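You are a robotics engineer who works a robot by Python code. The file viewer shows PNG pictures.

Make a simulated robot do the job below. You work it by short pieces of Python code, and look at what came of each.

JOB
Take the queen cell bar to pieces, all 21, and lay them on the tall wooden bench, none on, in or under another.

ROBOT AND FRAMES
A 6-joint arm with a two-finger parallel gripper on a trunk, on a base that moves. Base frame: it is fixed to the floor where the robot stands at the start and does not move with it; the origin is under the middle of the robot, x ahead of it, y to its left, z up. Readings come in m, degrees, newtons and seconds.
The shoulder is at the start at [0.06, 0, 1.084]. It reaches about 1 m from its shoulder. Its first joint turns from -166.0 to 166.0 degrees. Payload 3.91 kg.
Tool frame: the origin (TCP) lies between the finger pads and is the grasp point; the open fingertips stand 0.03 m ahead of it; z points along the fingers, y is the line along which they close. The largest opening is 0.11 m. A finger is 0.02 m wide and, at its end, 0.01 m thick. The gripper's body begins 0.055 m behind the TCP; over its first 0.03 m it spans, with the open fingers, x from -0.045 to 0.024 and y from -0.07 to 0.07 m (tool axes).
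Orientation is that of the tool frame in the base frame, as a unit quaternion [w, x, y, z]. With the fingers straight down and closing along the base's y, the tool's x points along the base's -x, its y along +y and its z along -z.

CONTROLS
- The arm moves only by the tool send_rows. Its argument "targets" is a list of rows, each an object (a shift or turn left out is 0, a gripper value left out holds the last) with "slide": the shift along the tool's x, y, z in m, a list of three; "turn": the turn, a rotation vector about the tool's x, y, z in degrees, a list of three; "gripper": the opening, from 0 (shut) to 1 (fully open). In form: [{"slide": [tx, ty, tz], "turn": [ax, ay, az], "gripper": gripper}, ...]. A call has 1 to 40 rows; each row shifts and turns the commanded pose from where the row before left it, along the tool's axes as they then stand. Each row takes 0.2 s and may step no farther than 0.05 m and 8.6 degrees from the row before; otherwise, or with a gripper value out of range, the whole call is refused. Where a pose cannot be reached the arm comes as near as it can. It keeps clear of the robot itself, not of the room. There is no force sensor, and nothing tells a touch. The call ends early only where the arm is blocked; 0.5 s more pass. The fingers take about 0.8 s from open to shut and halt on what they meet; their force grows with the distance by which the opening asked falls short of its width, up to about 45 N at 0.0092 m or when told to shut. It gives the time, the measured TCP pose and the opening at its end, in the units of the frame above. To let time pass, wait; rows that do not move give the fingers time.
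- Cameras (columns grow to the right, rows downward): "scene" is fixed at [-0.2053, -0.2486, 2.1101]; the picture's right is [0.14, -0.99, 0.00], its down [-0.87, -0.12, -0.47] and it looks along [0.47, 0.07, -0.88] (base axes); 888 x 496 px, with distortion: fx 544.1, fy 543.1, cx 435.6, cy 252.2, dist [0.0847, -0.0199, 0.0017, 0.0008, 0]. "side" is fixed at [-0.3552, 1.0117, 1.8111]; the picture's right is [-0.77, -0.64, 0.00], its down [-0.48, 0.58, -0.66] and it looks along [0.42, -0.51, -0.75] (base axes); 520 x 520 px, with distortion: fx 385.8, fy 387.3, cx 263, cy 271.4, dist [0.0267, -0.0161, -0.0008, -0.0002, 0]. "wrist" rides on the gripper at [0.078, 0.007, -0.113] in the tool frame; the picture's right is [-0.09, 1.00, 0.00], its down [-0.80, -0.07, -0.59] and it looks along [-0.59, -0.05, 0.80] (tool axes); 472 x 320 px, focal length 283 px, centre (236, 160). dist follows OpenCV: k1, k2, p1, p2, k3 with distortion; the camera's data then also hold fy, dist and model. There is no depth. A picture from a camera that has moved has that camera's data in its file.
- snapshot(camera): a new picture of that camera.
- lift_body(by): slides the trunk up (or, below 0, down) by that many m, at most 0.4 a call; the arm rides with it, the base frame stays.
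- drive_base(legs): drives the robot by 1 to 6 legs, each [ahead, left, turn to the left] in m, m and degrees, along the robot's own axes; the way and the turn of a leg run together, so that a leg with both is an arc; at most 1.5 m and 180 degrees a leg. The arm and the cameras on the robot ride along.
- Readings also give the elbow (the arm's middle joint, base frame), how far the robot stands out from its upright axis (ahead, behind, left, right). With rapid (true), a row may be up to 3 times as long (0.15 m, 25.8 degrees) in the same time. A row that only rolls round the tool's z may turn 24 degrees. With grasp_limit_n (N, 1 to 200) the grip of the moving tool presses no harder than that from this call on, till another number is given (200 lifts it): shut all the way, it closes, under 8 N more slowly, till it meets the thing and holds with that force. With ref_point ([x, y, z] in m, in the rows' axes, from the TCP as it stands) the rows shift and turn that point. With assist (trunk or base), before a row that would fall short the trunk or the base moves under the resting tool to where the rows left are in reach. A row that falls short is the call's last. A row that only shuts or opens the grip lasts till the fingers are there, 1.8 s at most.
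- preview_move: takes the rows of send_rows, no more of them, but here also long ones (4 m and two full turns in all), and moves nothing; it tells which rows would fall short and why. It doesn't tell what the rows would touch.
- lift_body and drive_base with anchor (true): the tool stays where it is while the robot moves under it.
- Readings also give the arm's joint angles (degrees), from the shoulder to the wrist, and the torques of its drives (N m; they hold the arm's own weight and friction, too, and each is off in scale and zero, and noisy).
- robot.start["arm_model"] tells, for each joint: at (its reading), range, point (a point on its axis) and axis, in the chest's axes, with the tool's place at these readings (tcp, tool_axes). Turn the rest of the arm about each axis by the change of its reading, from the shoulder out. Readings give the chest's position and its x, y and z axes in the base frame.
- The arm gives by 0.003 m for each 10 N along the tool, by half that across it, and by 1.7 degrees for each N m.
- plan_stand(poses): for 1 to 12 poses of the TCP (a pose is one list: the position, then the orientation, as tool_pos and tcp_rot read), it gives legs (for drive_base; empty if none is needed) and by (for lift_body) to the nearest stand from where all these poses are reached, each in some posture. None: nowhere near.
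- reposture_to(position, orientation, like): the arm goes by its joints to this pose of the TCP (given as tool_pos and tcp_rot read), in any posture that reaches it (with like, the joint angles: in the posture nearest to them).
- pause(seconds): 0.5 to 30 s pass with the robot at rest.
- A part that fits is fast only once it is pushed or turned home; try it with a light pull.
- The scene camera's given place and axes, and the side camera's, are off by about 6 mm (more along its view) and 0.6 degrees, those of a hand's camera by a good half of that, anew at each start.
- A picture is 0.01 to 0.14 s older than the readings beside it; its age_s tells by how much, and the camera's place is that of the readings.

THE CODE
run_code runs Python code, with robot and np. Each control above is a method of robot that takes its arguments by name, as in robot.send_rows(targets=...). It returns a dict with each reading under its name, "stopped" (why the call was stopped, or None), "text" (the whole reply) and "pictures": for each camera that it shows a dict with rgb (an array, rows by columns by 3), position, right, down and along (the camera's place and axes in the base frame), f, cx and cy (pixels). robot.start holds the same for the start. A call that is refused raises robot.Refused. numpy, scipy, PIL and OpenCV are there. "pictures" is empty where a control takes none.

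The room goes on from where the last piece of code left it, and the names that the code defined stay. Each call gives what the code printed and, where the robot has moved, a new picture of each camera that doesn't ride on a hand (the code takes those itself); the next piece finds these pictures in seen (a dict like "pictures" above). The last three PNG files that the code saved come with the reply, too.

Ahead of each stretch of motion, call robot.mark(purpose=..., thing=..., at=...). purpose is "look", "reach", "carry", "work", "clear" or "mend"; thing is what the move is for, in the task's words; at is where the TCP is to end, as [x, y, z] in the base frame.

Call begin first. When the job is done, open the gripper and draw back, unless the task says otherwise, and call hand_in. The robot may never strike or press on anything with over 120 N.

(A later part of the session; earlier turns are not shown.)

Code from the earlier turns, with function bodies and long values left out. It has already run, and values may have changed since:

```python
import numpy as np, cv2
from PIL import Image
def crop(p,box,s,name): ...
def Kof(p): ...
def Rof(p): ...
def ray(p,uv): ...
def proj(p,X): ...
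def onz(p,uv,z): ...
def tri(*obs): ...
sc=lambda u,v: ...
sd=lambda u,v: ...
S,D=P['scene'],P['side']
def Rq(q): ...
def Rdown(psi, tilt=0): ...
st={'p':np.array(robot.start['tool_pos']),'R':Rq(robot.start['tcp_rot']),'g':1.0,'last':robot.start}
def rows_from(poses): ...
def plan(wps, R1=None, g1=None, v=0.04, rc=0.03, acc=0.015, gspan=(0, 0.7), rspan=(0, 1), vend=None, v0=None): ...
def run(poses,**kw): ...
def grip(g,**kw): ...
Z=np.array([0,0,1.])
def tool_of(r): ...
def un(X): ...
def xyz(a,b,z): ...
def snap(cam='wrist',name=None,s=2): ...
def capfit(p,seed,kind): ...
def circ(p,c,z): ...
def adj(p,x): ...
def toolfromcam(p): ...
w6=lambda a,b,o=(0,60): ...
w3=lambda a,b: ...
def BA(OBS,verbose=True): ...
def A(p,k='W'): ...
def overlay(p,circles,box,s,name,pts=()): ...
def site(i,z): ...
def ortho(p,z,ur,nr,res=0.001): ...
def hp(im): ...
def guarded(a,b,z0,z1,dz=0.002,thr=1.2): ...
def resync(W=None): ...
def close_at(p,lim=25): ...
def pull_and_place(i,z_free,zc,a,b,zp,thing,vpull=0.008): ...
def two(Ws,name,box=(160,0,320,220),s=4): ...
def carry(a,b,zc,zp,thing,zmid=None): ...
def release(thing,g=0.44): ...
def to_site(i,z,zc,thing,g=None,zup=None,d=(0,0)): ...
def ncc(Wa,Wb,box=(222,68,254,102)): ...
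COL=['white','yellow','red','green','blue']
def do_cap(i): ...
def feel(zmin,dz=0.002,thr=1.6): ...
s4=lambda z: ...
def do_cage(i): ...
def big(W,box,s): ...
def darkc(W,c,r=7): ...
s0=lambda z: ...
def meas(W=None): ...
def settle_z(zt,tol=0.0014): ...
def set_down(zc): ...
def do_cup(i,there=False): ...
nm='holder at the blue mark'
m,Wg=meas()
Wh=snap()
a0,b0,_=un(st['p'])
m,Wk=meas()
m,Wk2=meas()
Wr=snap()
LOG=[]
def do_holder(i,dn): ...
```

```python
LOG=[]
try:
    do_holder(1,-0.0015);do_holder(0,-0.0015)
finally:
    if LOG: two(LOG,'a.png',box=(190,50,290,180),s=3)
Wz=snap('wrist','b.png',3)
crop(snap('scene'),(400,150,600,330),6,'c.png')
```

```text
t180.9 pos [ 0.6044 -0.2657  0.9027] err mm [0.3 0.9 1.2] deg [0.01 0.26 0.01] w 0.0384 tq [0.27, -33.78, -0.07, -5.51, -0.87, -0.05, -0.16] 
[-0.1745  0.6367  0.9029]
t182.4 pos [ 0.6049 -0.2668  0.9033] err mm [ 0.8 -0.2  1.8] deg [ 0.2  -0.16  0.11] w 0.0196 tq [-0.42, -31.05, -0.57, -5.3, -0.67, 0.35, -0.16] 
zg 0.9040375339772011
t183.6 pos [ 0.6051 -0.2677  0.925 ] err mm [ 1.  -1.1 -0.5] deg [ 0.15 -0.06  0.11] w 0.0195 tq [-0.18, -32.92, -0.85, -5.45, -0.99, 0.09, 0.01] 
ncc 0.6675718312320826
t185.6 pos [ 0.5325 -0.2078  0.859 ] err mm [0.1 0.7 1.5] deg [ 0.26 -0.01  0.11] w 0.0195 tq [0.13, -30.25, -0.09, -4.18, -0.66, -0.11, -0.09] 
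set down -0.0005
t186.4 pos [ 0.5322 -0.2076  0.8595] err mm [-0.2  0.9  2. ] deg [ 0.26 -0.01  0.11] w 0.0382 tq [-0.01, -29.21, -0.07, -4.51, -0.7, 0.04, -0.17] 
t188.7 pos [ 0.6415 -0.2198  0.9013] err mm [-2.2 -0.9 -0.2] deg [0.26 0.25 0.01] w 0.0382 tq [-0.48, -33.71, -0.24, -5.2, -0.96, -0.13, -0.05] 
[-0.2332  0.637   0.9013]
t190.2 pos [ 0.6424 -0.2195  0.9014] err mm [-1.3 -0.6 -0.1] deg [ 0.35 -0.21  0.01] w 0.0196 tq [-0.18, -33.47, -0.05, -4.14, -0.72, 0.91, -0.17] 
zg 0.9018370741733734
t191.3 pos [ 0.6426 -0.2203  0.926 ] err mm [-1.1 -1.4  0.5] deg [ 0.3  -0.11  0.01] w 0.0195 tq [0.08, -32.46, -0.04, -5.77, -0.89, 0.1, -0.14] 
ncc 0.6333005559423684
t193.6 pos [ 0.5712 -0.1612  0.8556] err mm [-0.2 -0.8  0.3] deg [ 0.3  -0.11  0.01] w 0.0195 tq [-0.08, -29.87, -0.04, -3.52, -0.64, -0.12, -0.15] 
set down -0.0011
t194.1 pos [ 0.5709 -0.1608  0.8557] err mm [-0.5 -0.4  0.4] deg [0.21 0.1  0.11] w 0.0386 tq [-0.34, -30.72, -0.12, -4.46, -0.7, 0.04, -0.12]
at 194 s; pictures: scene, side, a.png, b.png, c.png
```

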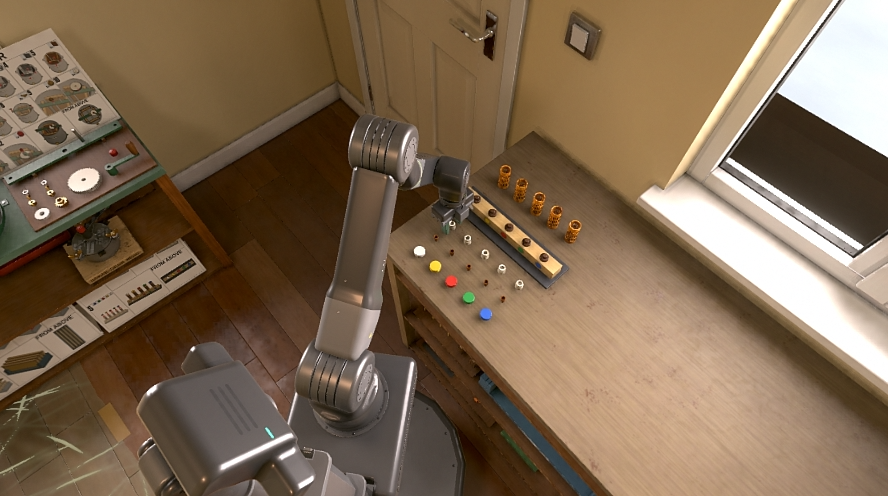

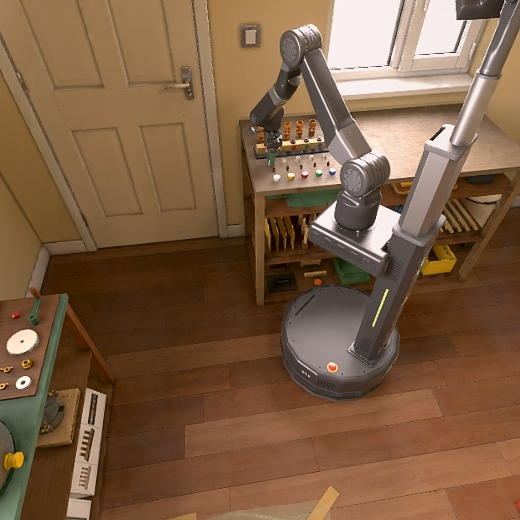

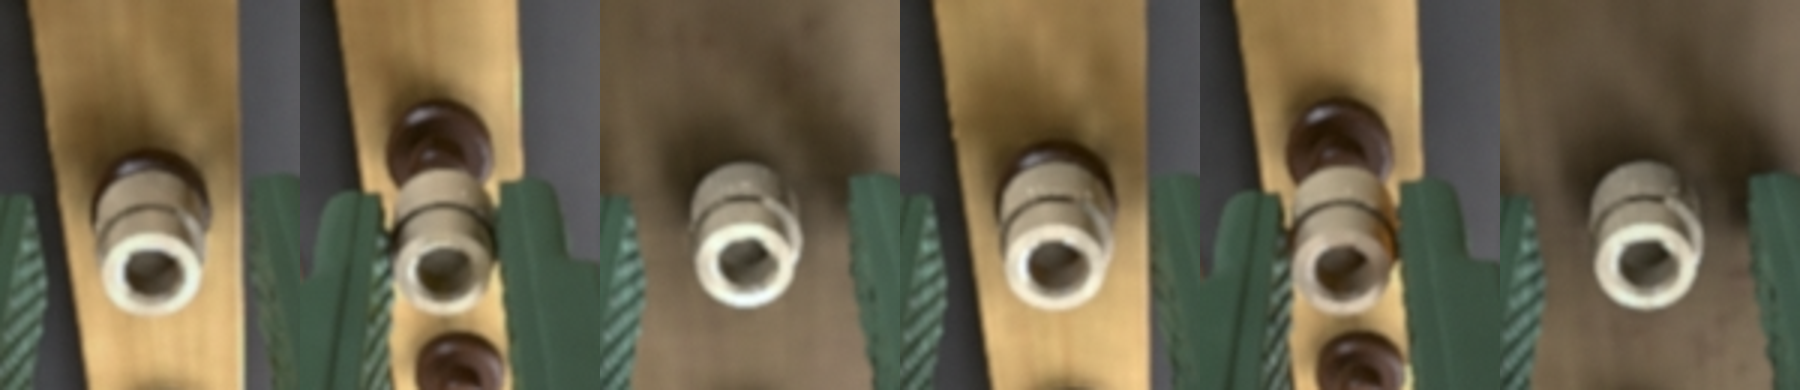

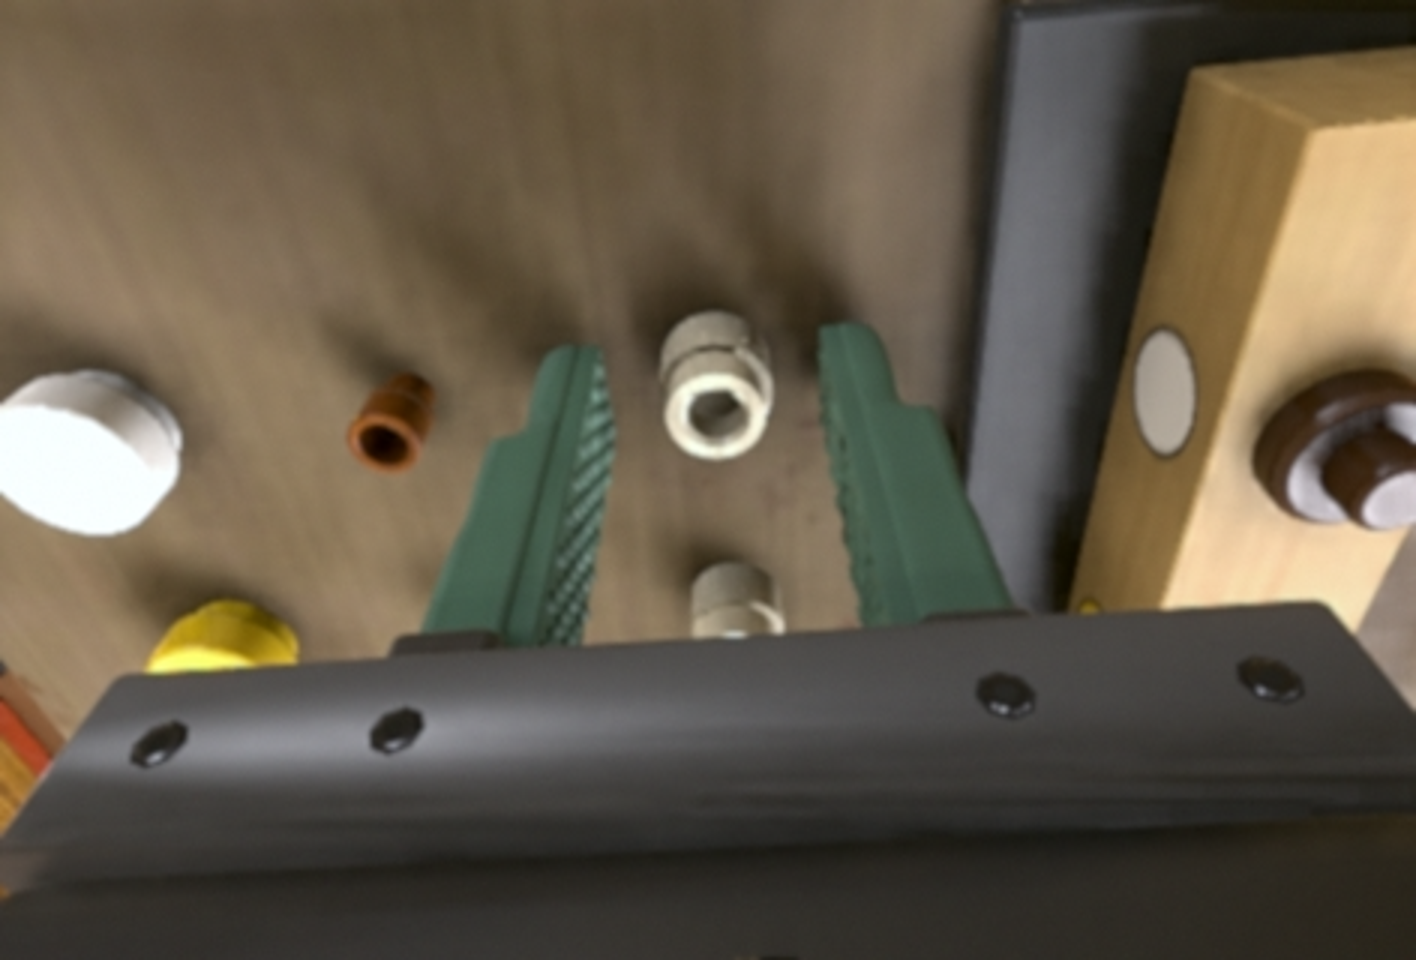

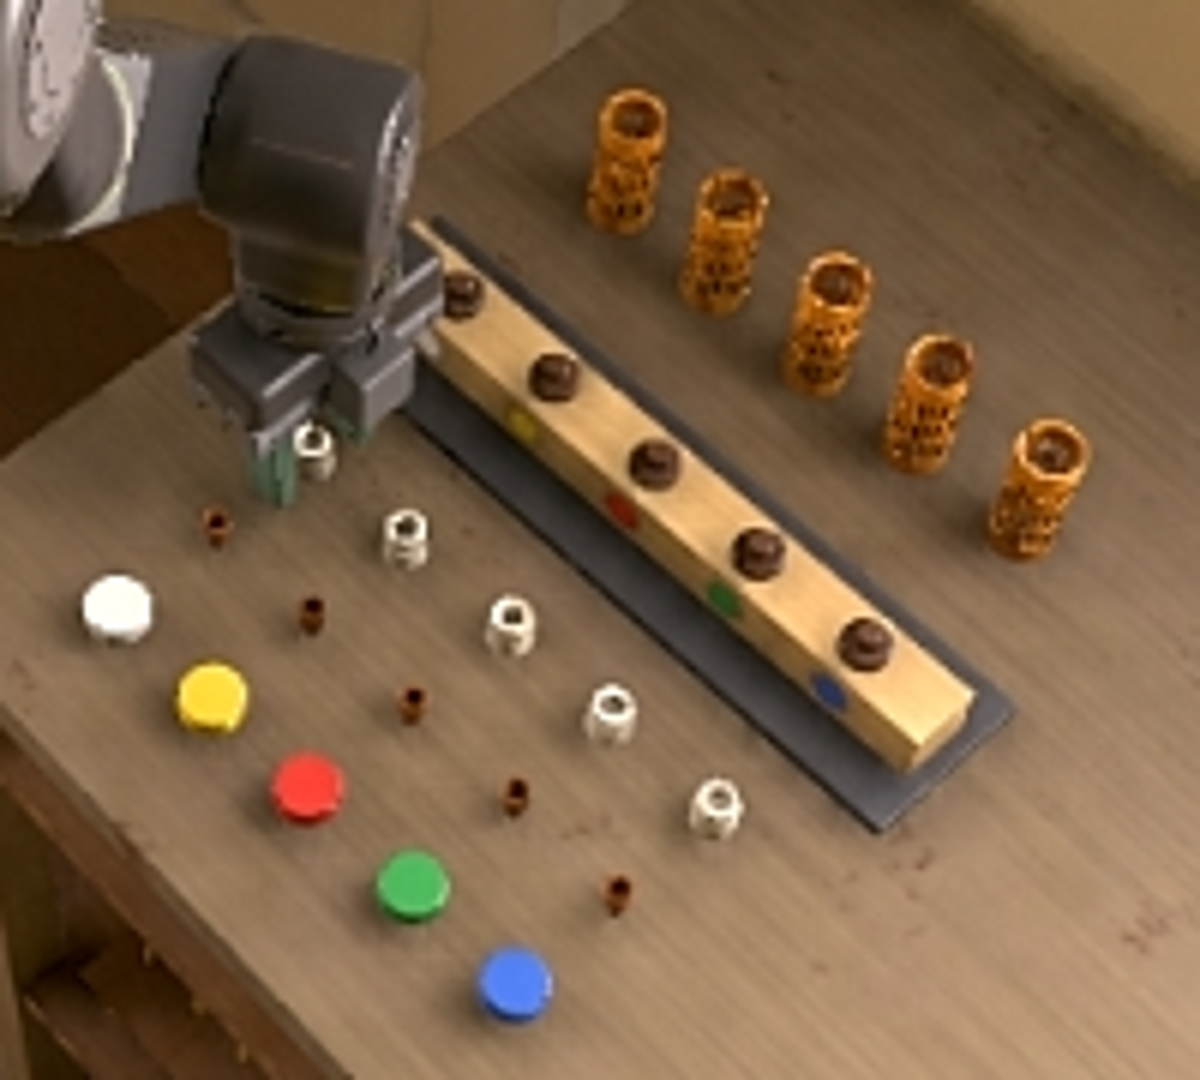

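```python
nm='bar'
to_site(2,0.870,0.925,nm,g=0.53,zup=0.915,d=(0.0,-0.001))
m,Wa=meas();print(un(m))
r=grip(0.0,grasp_limit_n=40);m0,Wg=meas();print(un(m0));Sg=snap('scene');Dg=snap('side')
assert 0.03<r['grip_width']<0.04
robot.mark(purpose='work',thing='bar, light pull to see whether it leaves the plate',at=list(site(2,0.875)))
r=run(plan([st['p']+0.005*Z],v=0.002,acc=0.002))
m,Wh=meas();print(un(m))
two([Wg,Wh],'a.png',box=(100,0,380,220),s=3)
```

```text
t196.7 pos [ 0.5653 -0.3183  0.8709] err mm [ 0.5 -3.7  0.9] deg [0.21 0.1  0.11] w 0.0583 tq [-0.33, -32.77, 0.32, -4.73, -0.87, 0.01, -0.11] 
[-0.1095  0.6389  0.8704]
t198.1 pos [ 0.5642 -0.3154  0.8695] err mm [-0.6 -0.8 -0.5] deg [0.21 0.1  0.11] w 0.0357 tq [-0.7, -33.75, 0.64, -6.68, -1.08, -1.37, -0.08] 
[-0.1097  0.6365  0.8698]
t199.0 pos [ 0.5642 -0.3154  0.8696] err mm [-0.6 -0.8 -5.4] deg [0.21 0.1  0.11] w 0.0357 tq [-0.73, -42.55, -0.36, -8.58, -1.98, -1.05, 0.07] 
[-0.1097  0.6366  0.8699]
at 199 s; pictures: scene, side, a.png
```

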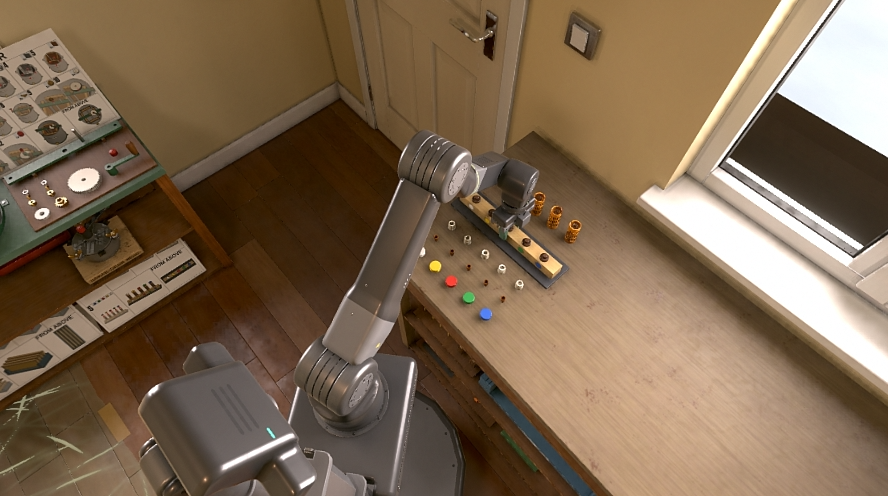

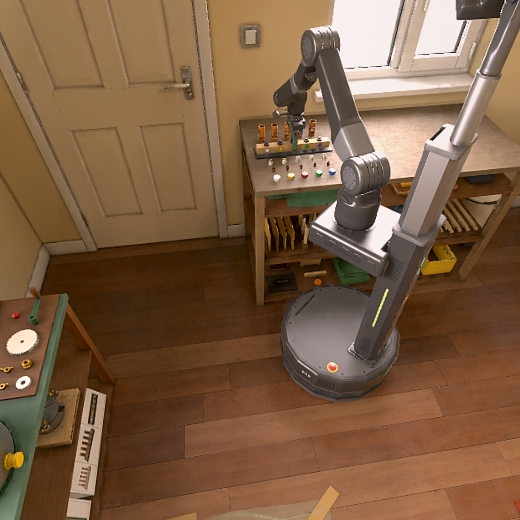

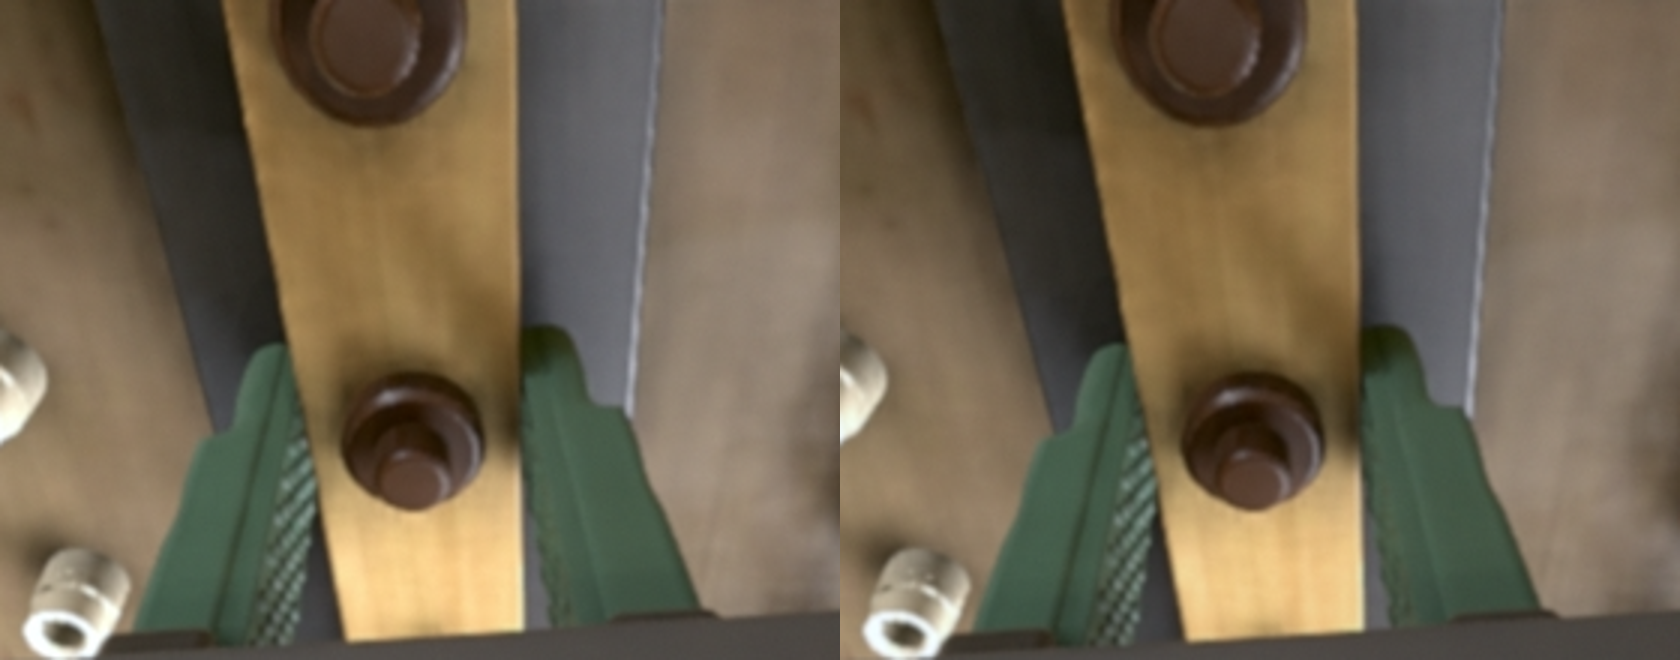

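```python
r=run(plan([st['p']+0.006*Z],v=0.002,acc=0.002))
m,Wi=meas();print(un(m))
two([Wg,Wi],'a.png',box=(60,0,420,220),s=2)
d=np.abs(Wg['rgb'].astype(int)-Wi['rgb'].astype(int)).mean(2)
Image.fromarray(np.clip(d*5,0,255).astype(np.uint8)).resize((944,640)).save('b.png')
Si=snap('scene');two([Sg,Si],'c.png',box=(520,235,580,295),s=11)
```

```text
t200.1 pos [ 0.5629 -0.3154  0.8731] err mm [-1.9 -0.8 -7.9] deg [0.21 0.35 0.11] w 0.0357 tq [-0.18, -48.92, 0.06, -8.98, -2.22, 0.05, -0.02] 
[-0.1097  0.6357  0.8732]
at 200 s; pictures: scene, side, a.png, b.png, c.png
```

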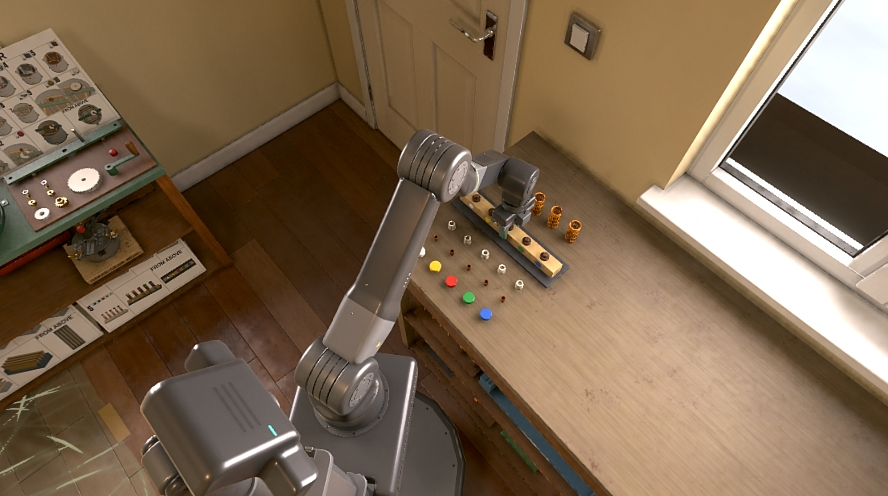

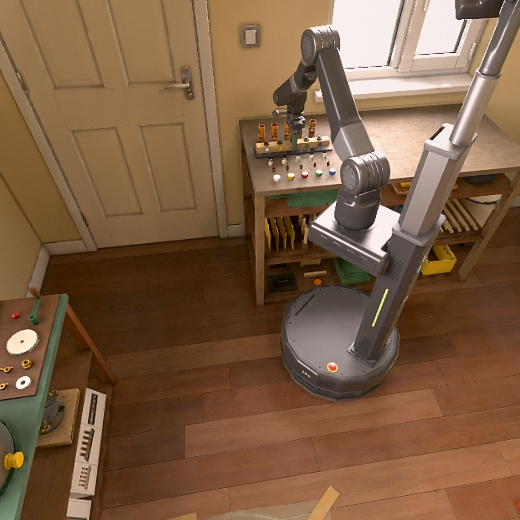

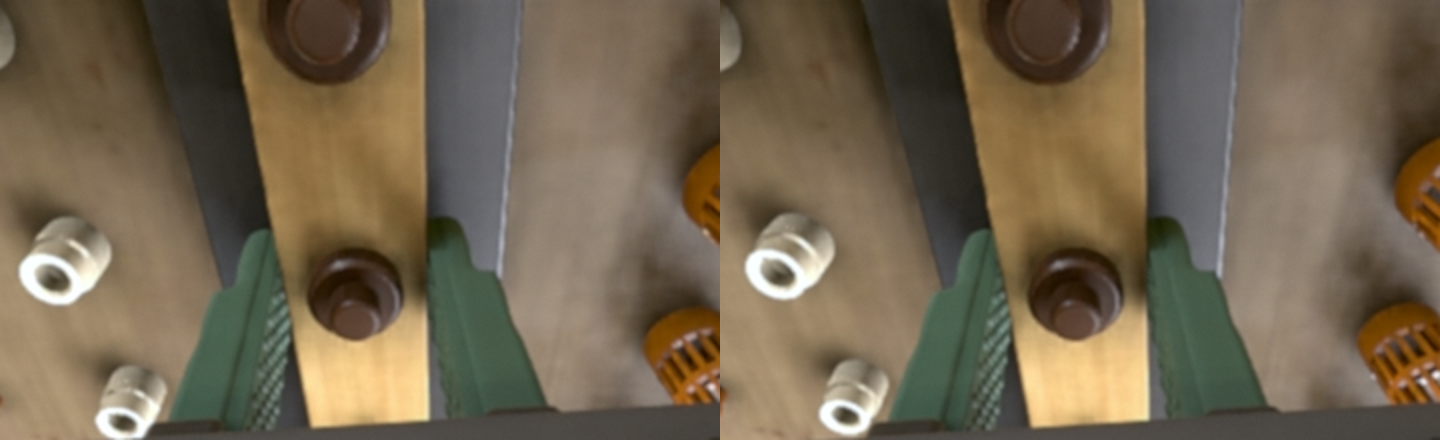

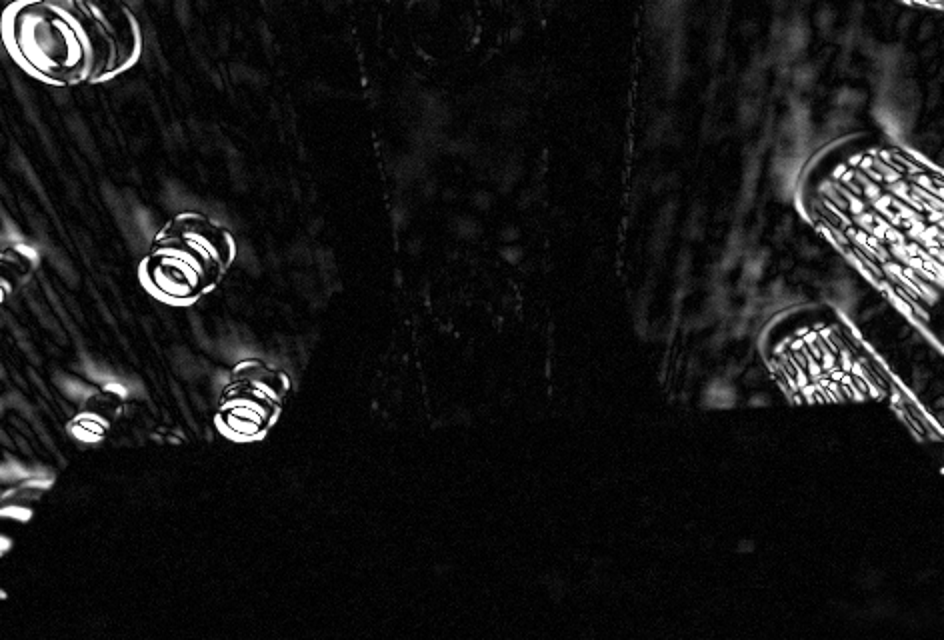

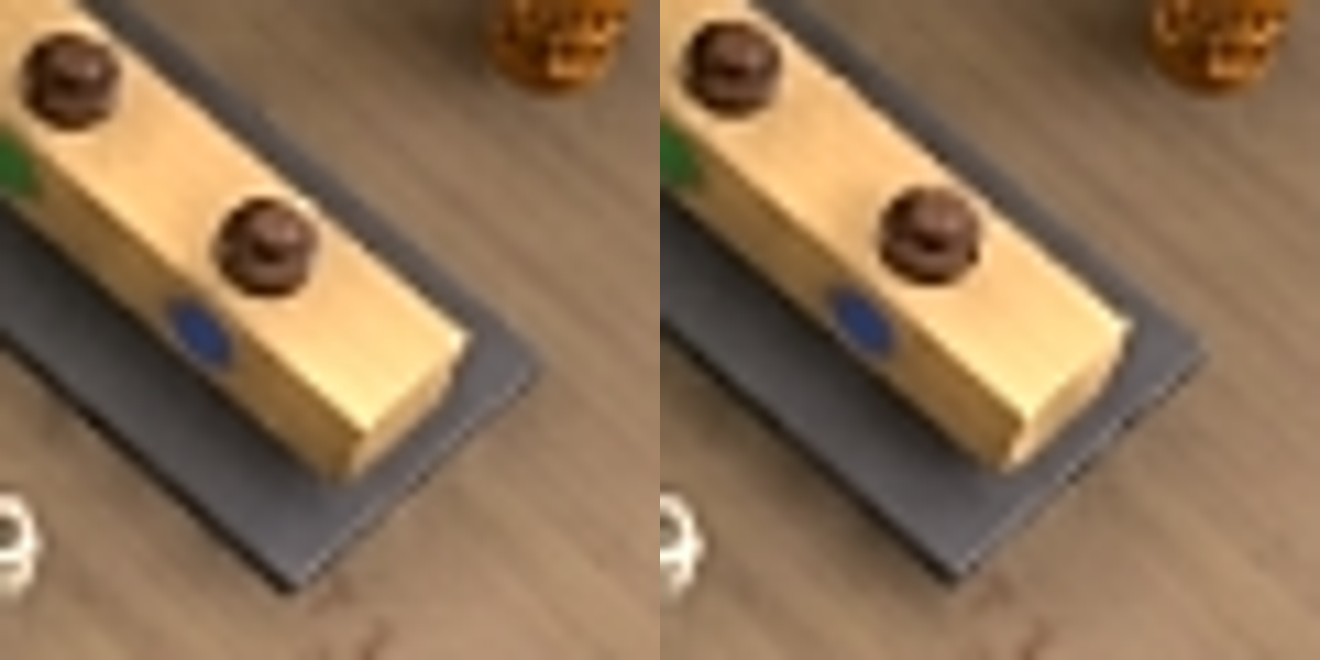

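```python
tg=st['p'].copy();tg[2]=0.8692
robot.mark(purpose='carry',thing='bar',at=list(tg))
r=run(plan([tg],v=0.003,acc=0.002))
assert r['joint torques'][1]>-36
end=np.array([0.53,-0.03,1.12])
robot.mark(purpose='clear',thing='bar',at=list(end))
grip(0.53)
p=st['p'].copy();p[2]=1.03
r=run(plan([p,end],v=0.045,rc=0.08,g1=1.0,gspan=(0.25,1),acc=0.012))
Sf=snap('scene');crop(Sf,(390,140,610,340),5,'a.png')
crop(snap('side'),(240,105,350,195),10,'b.png')
```

```text
t201.3 pos [ 0.5648 -0.3156  0.8703] err mm [-0.  -1.   1.1] deg [0.   0.   0.11] w 0.0357 tq [0.9, -33.68, 0.44, -5.68, -1.0, 0.83, -0.09] 
t202.4 pos [ 0.5648 -0.3155  0.8691] err mm [-0.  -0.9 -0.1] deg [0.   0.   0.11] w 0.058 tq [-0.67, -32.19, 0.31, -4.5, -0.78, -0.05, -0.12] 
t205.5 pos [ 0.5283 -0.0308  1.1185] err mm [-1.7 -0.8 -1.5] deg [-0.1  -0.05  0.11] w 0.1101 tq [-0.09, -19.75, -0.26, -6.98, -0.99, 0.21, -0.1]
at 205 s; pictures: scene, side, a.png, b.png
```

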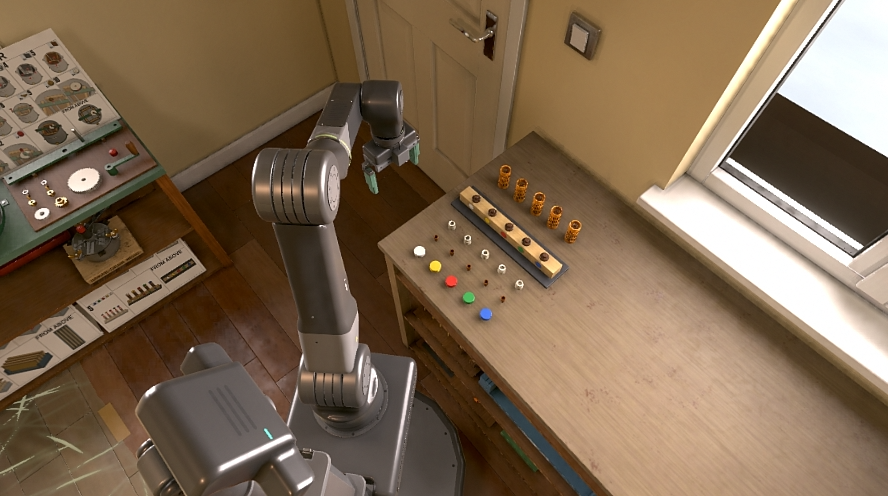

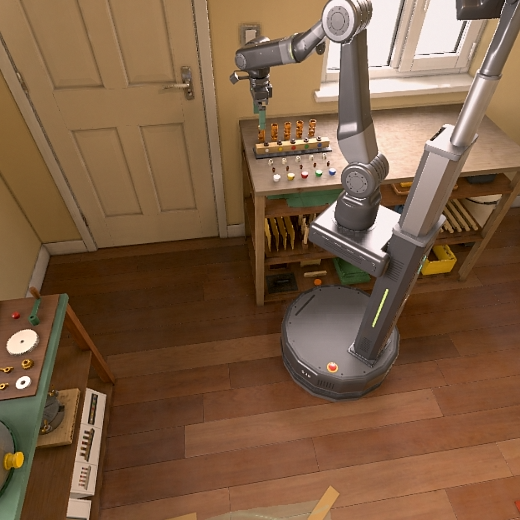

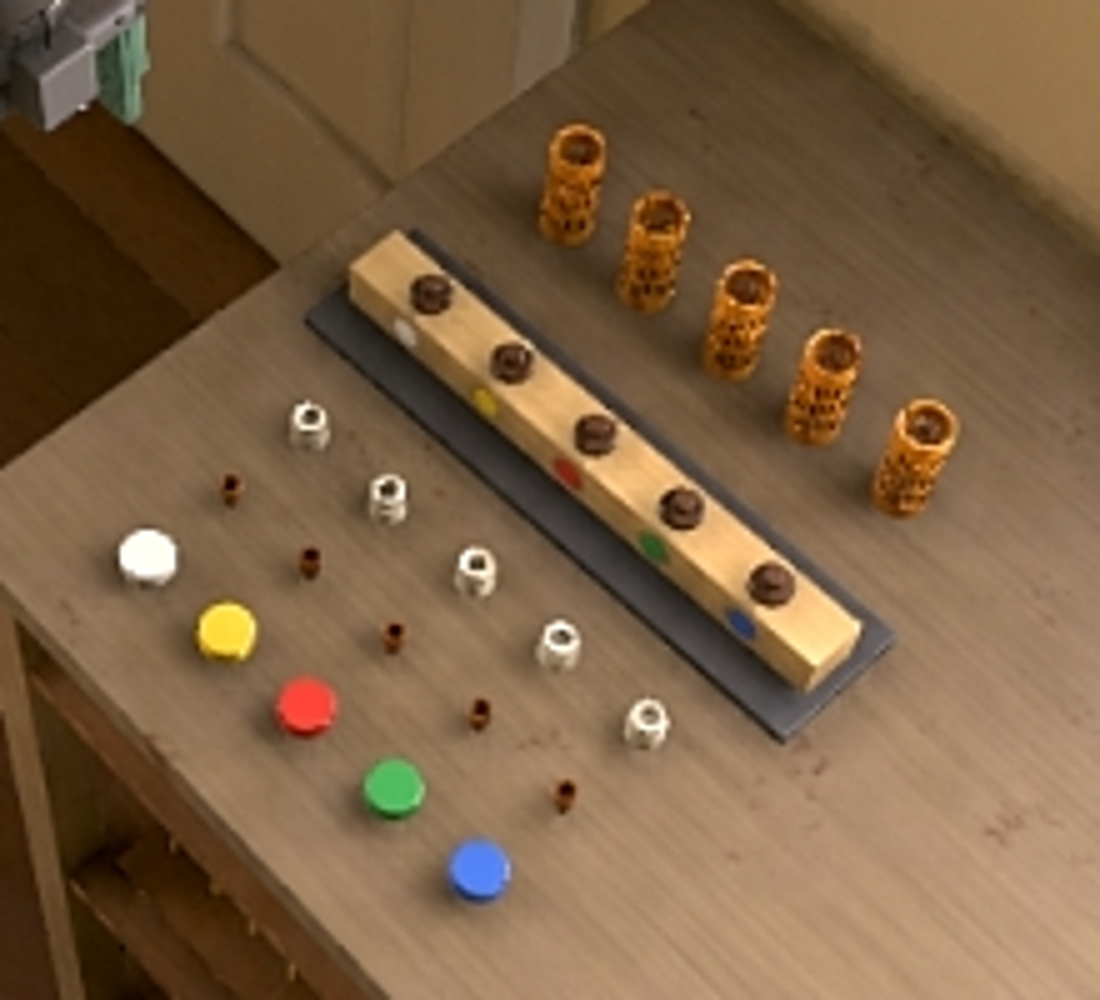

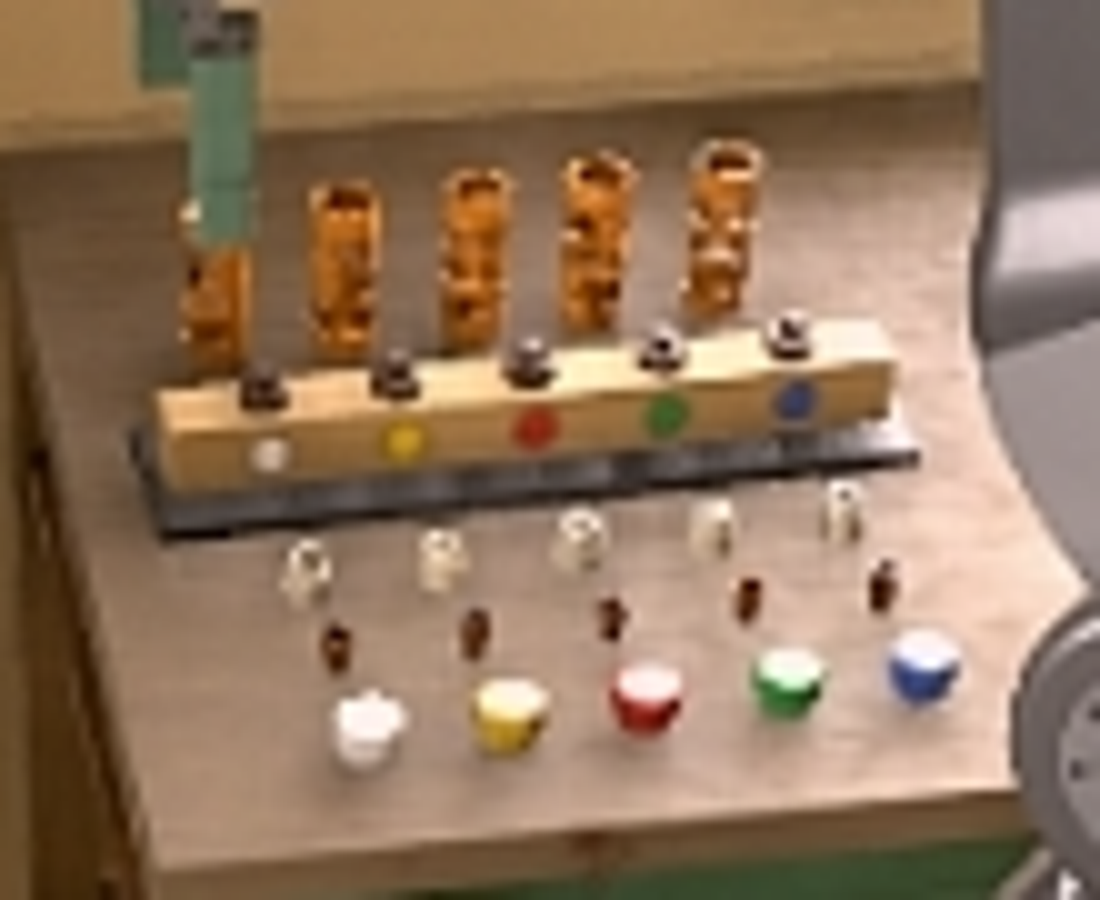

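```python
print(tri((A(S,'S'),(164,168)),(A(D,'D'),(68,294))))
print(tri((A(S,'S'),(85,180)),(A(D,'D'),(22,342))))
crop(Sf,(0,0,260,300),3,'a.png');crop(D,(0,270,140,520),4,'b.png')
```

```text
(array([0.7509, 0.7981, 0.6772]), [0.0064, 0.0064])
(array([0.6636, 1.0063, 0.6985]), [0.0028, 0.0028])
at 205 s; pictures: a.png, b.png
```

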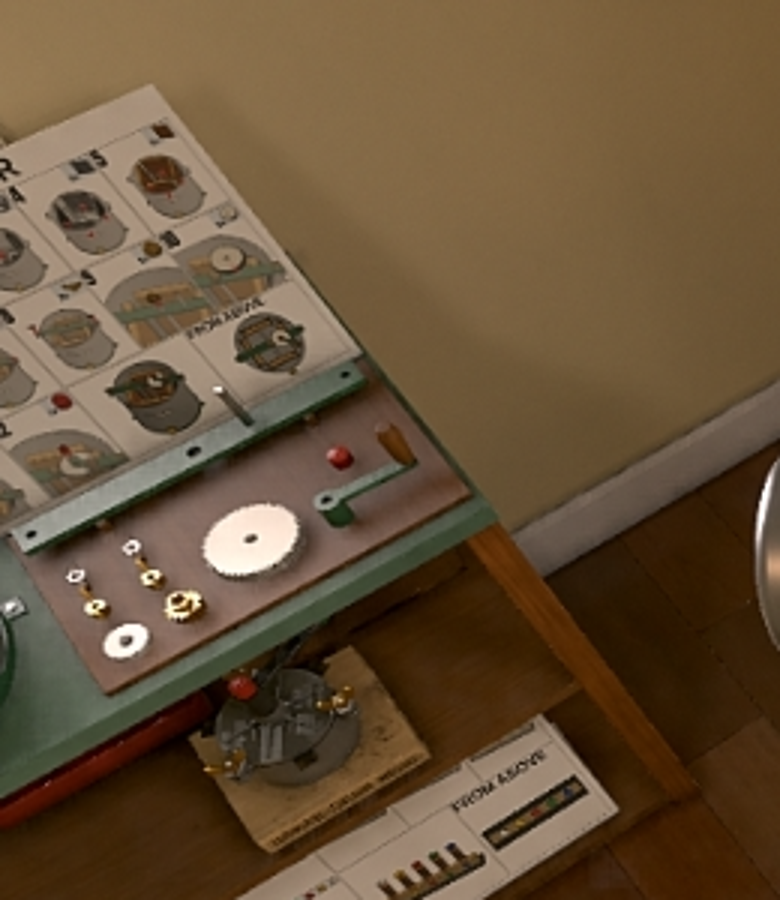

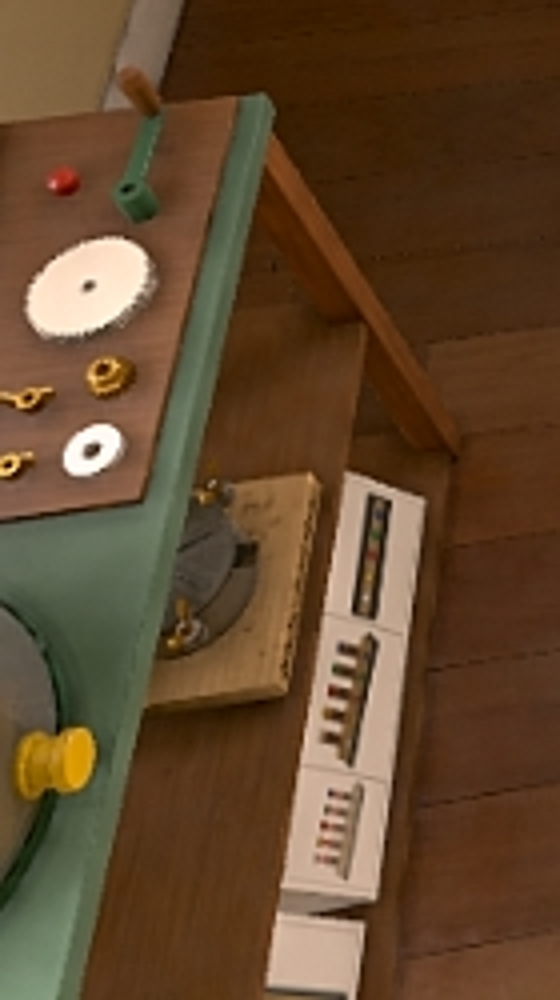

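Request:
hand_in()

```text
Handed in.
```

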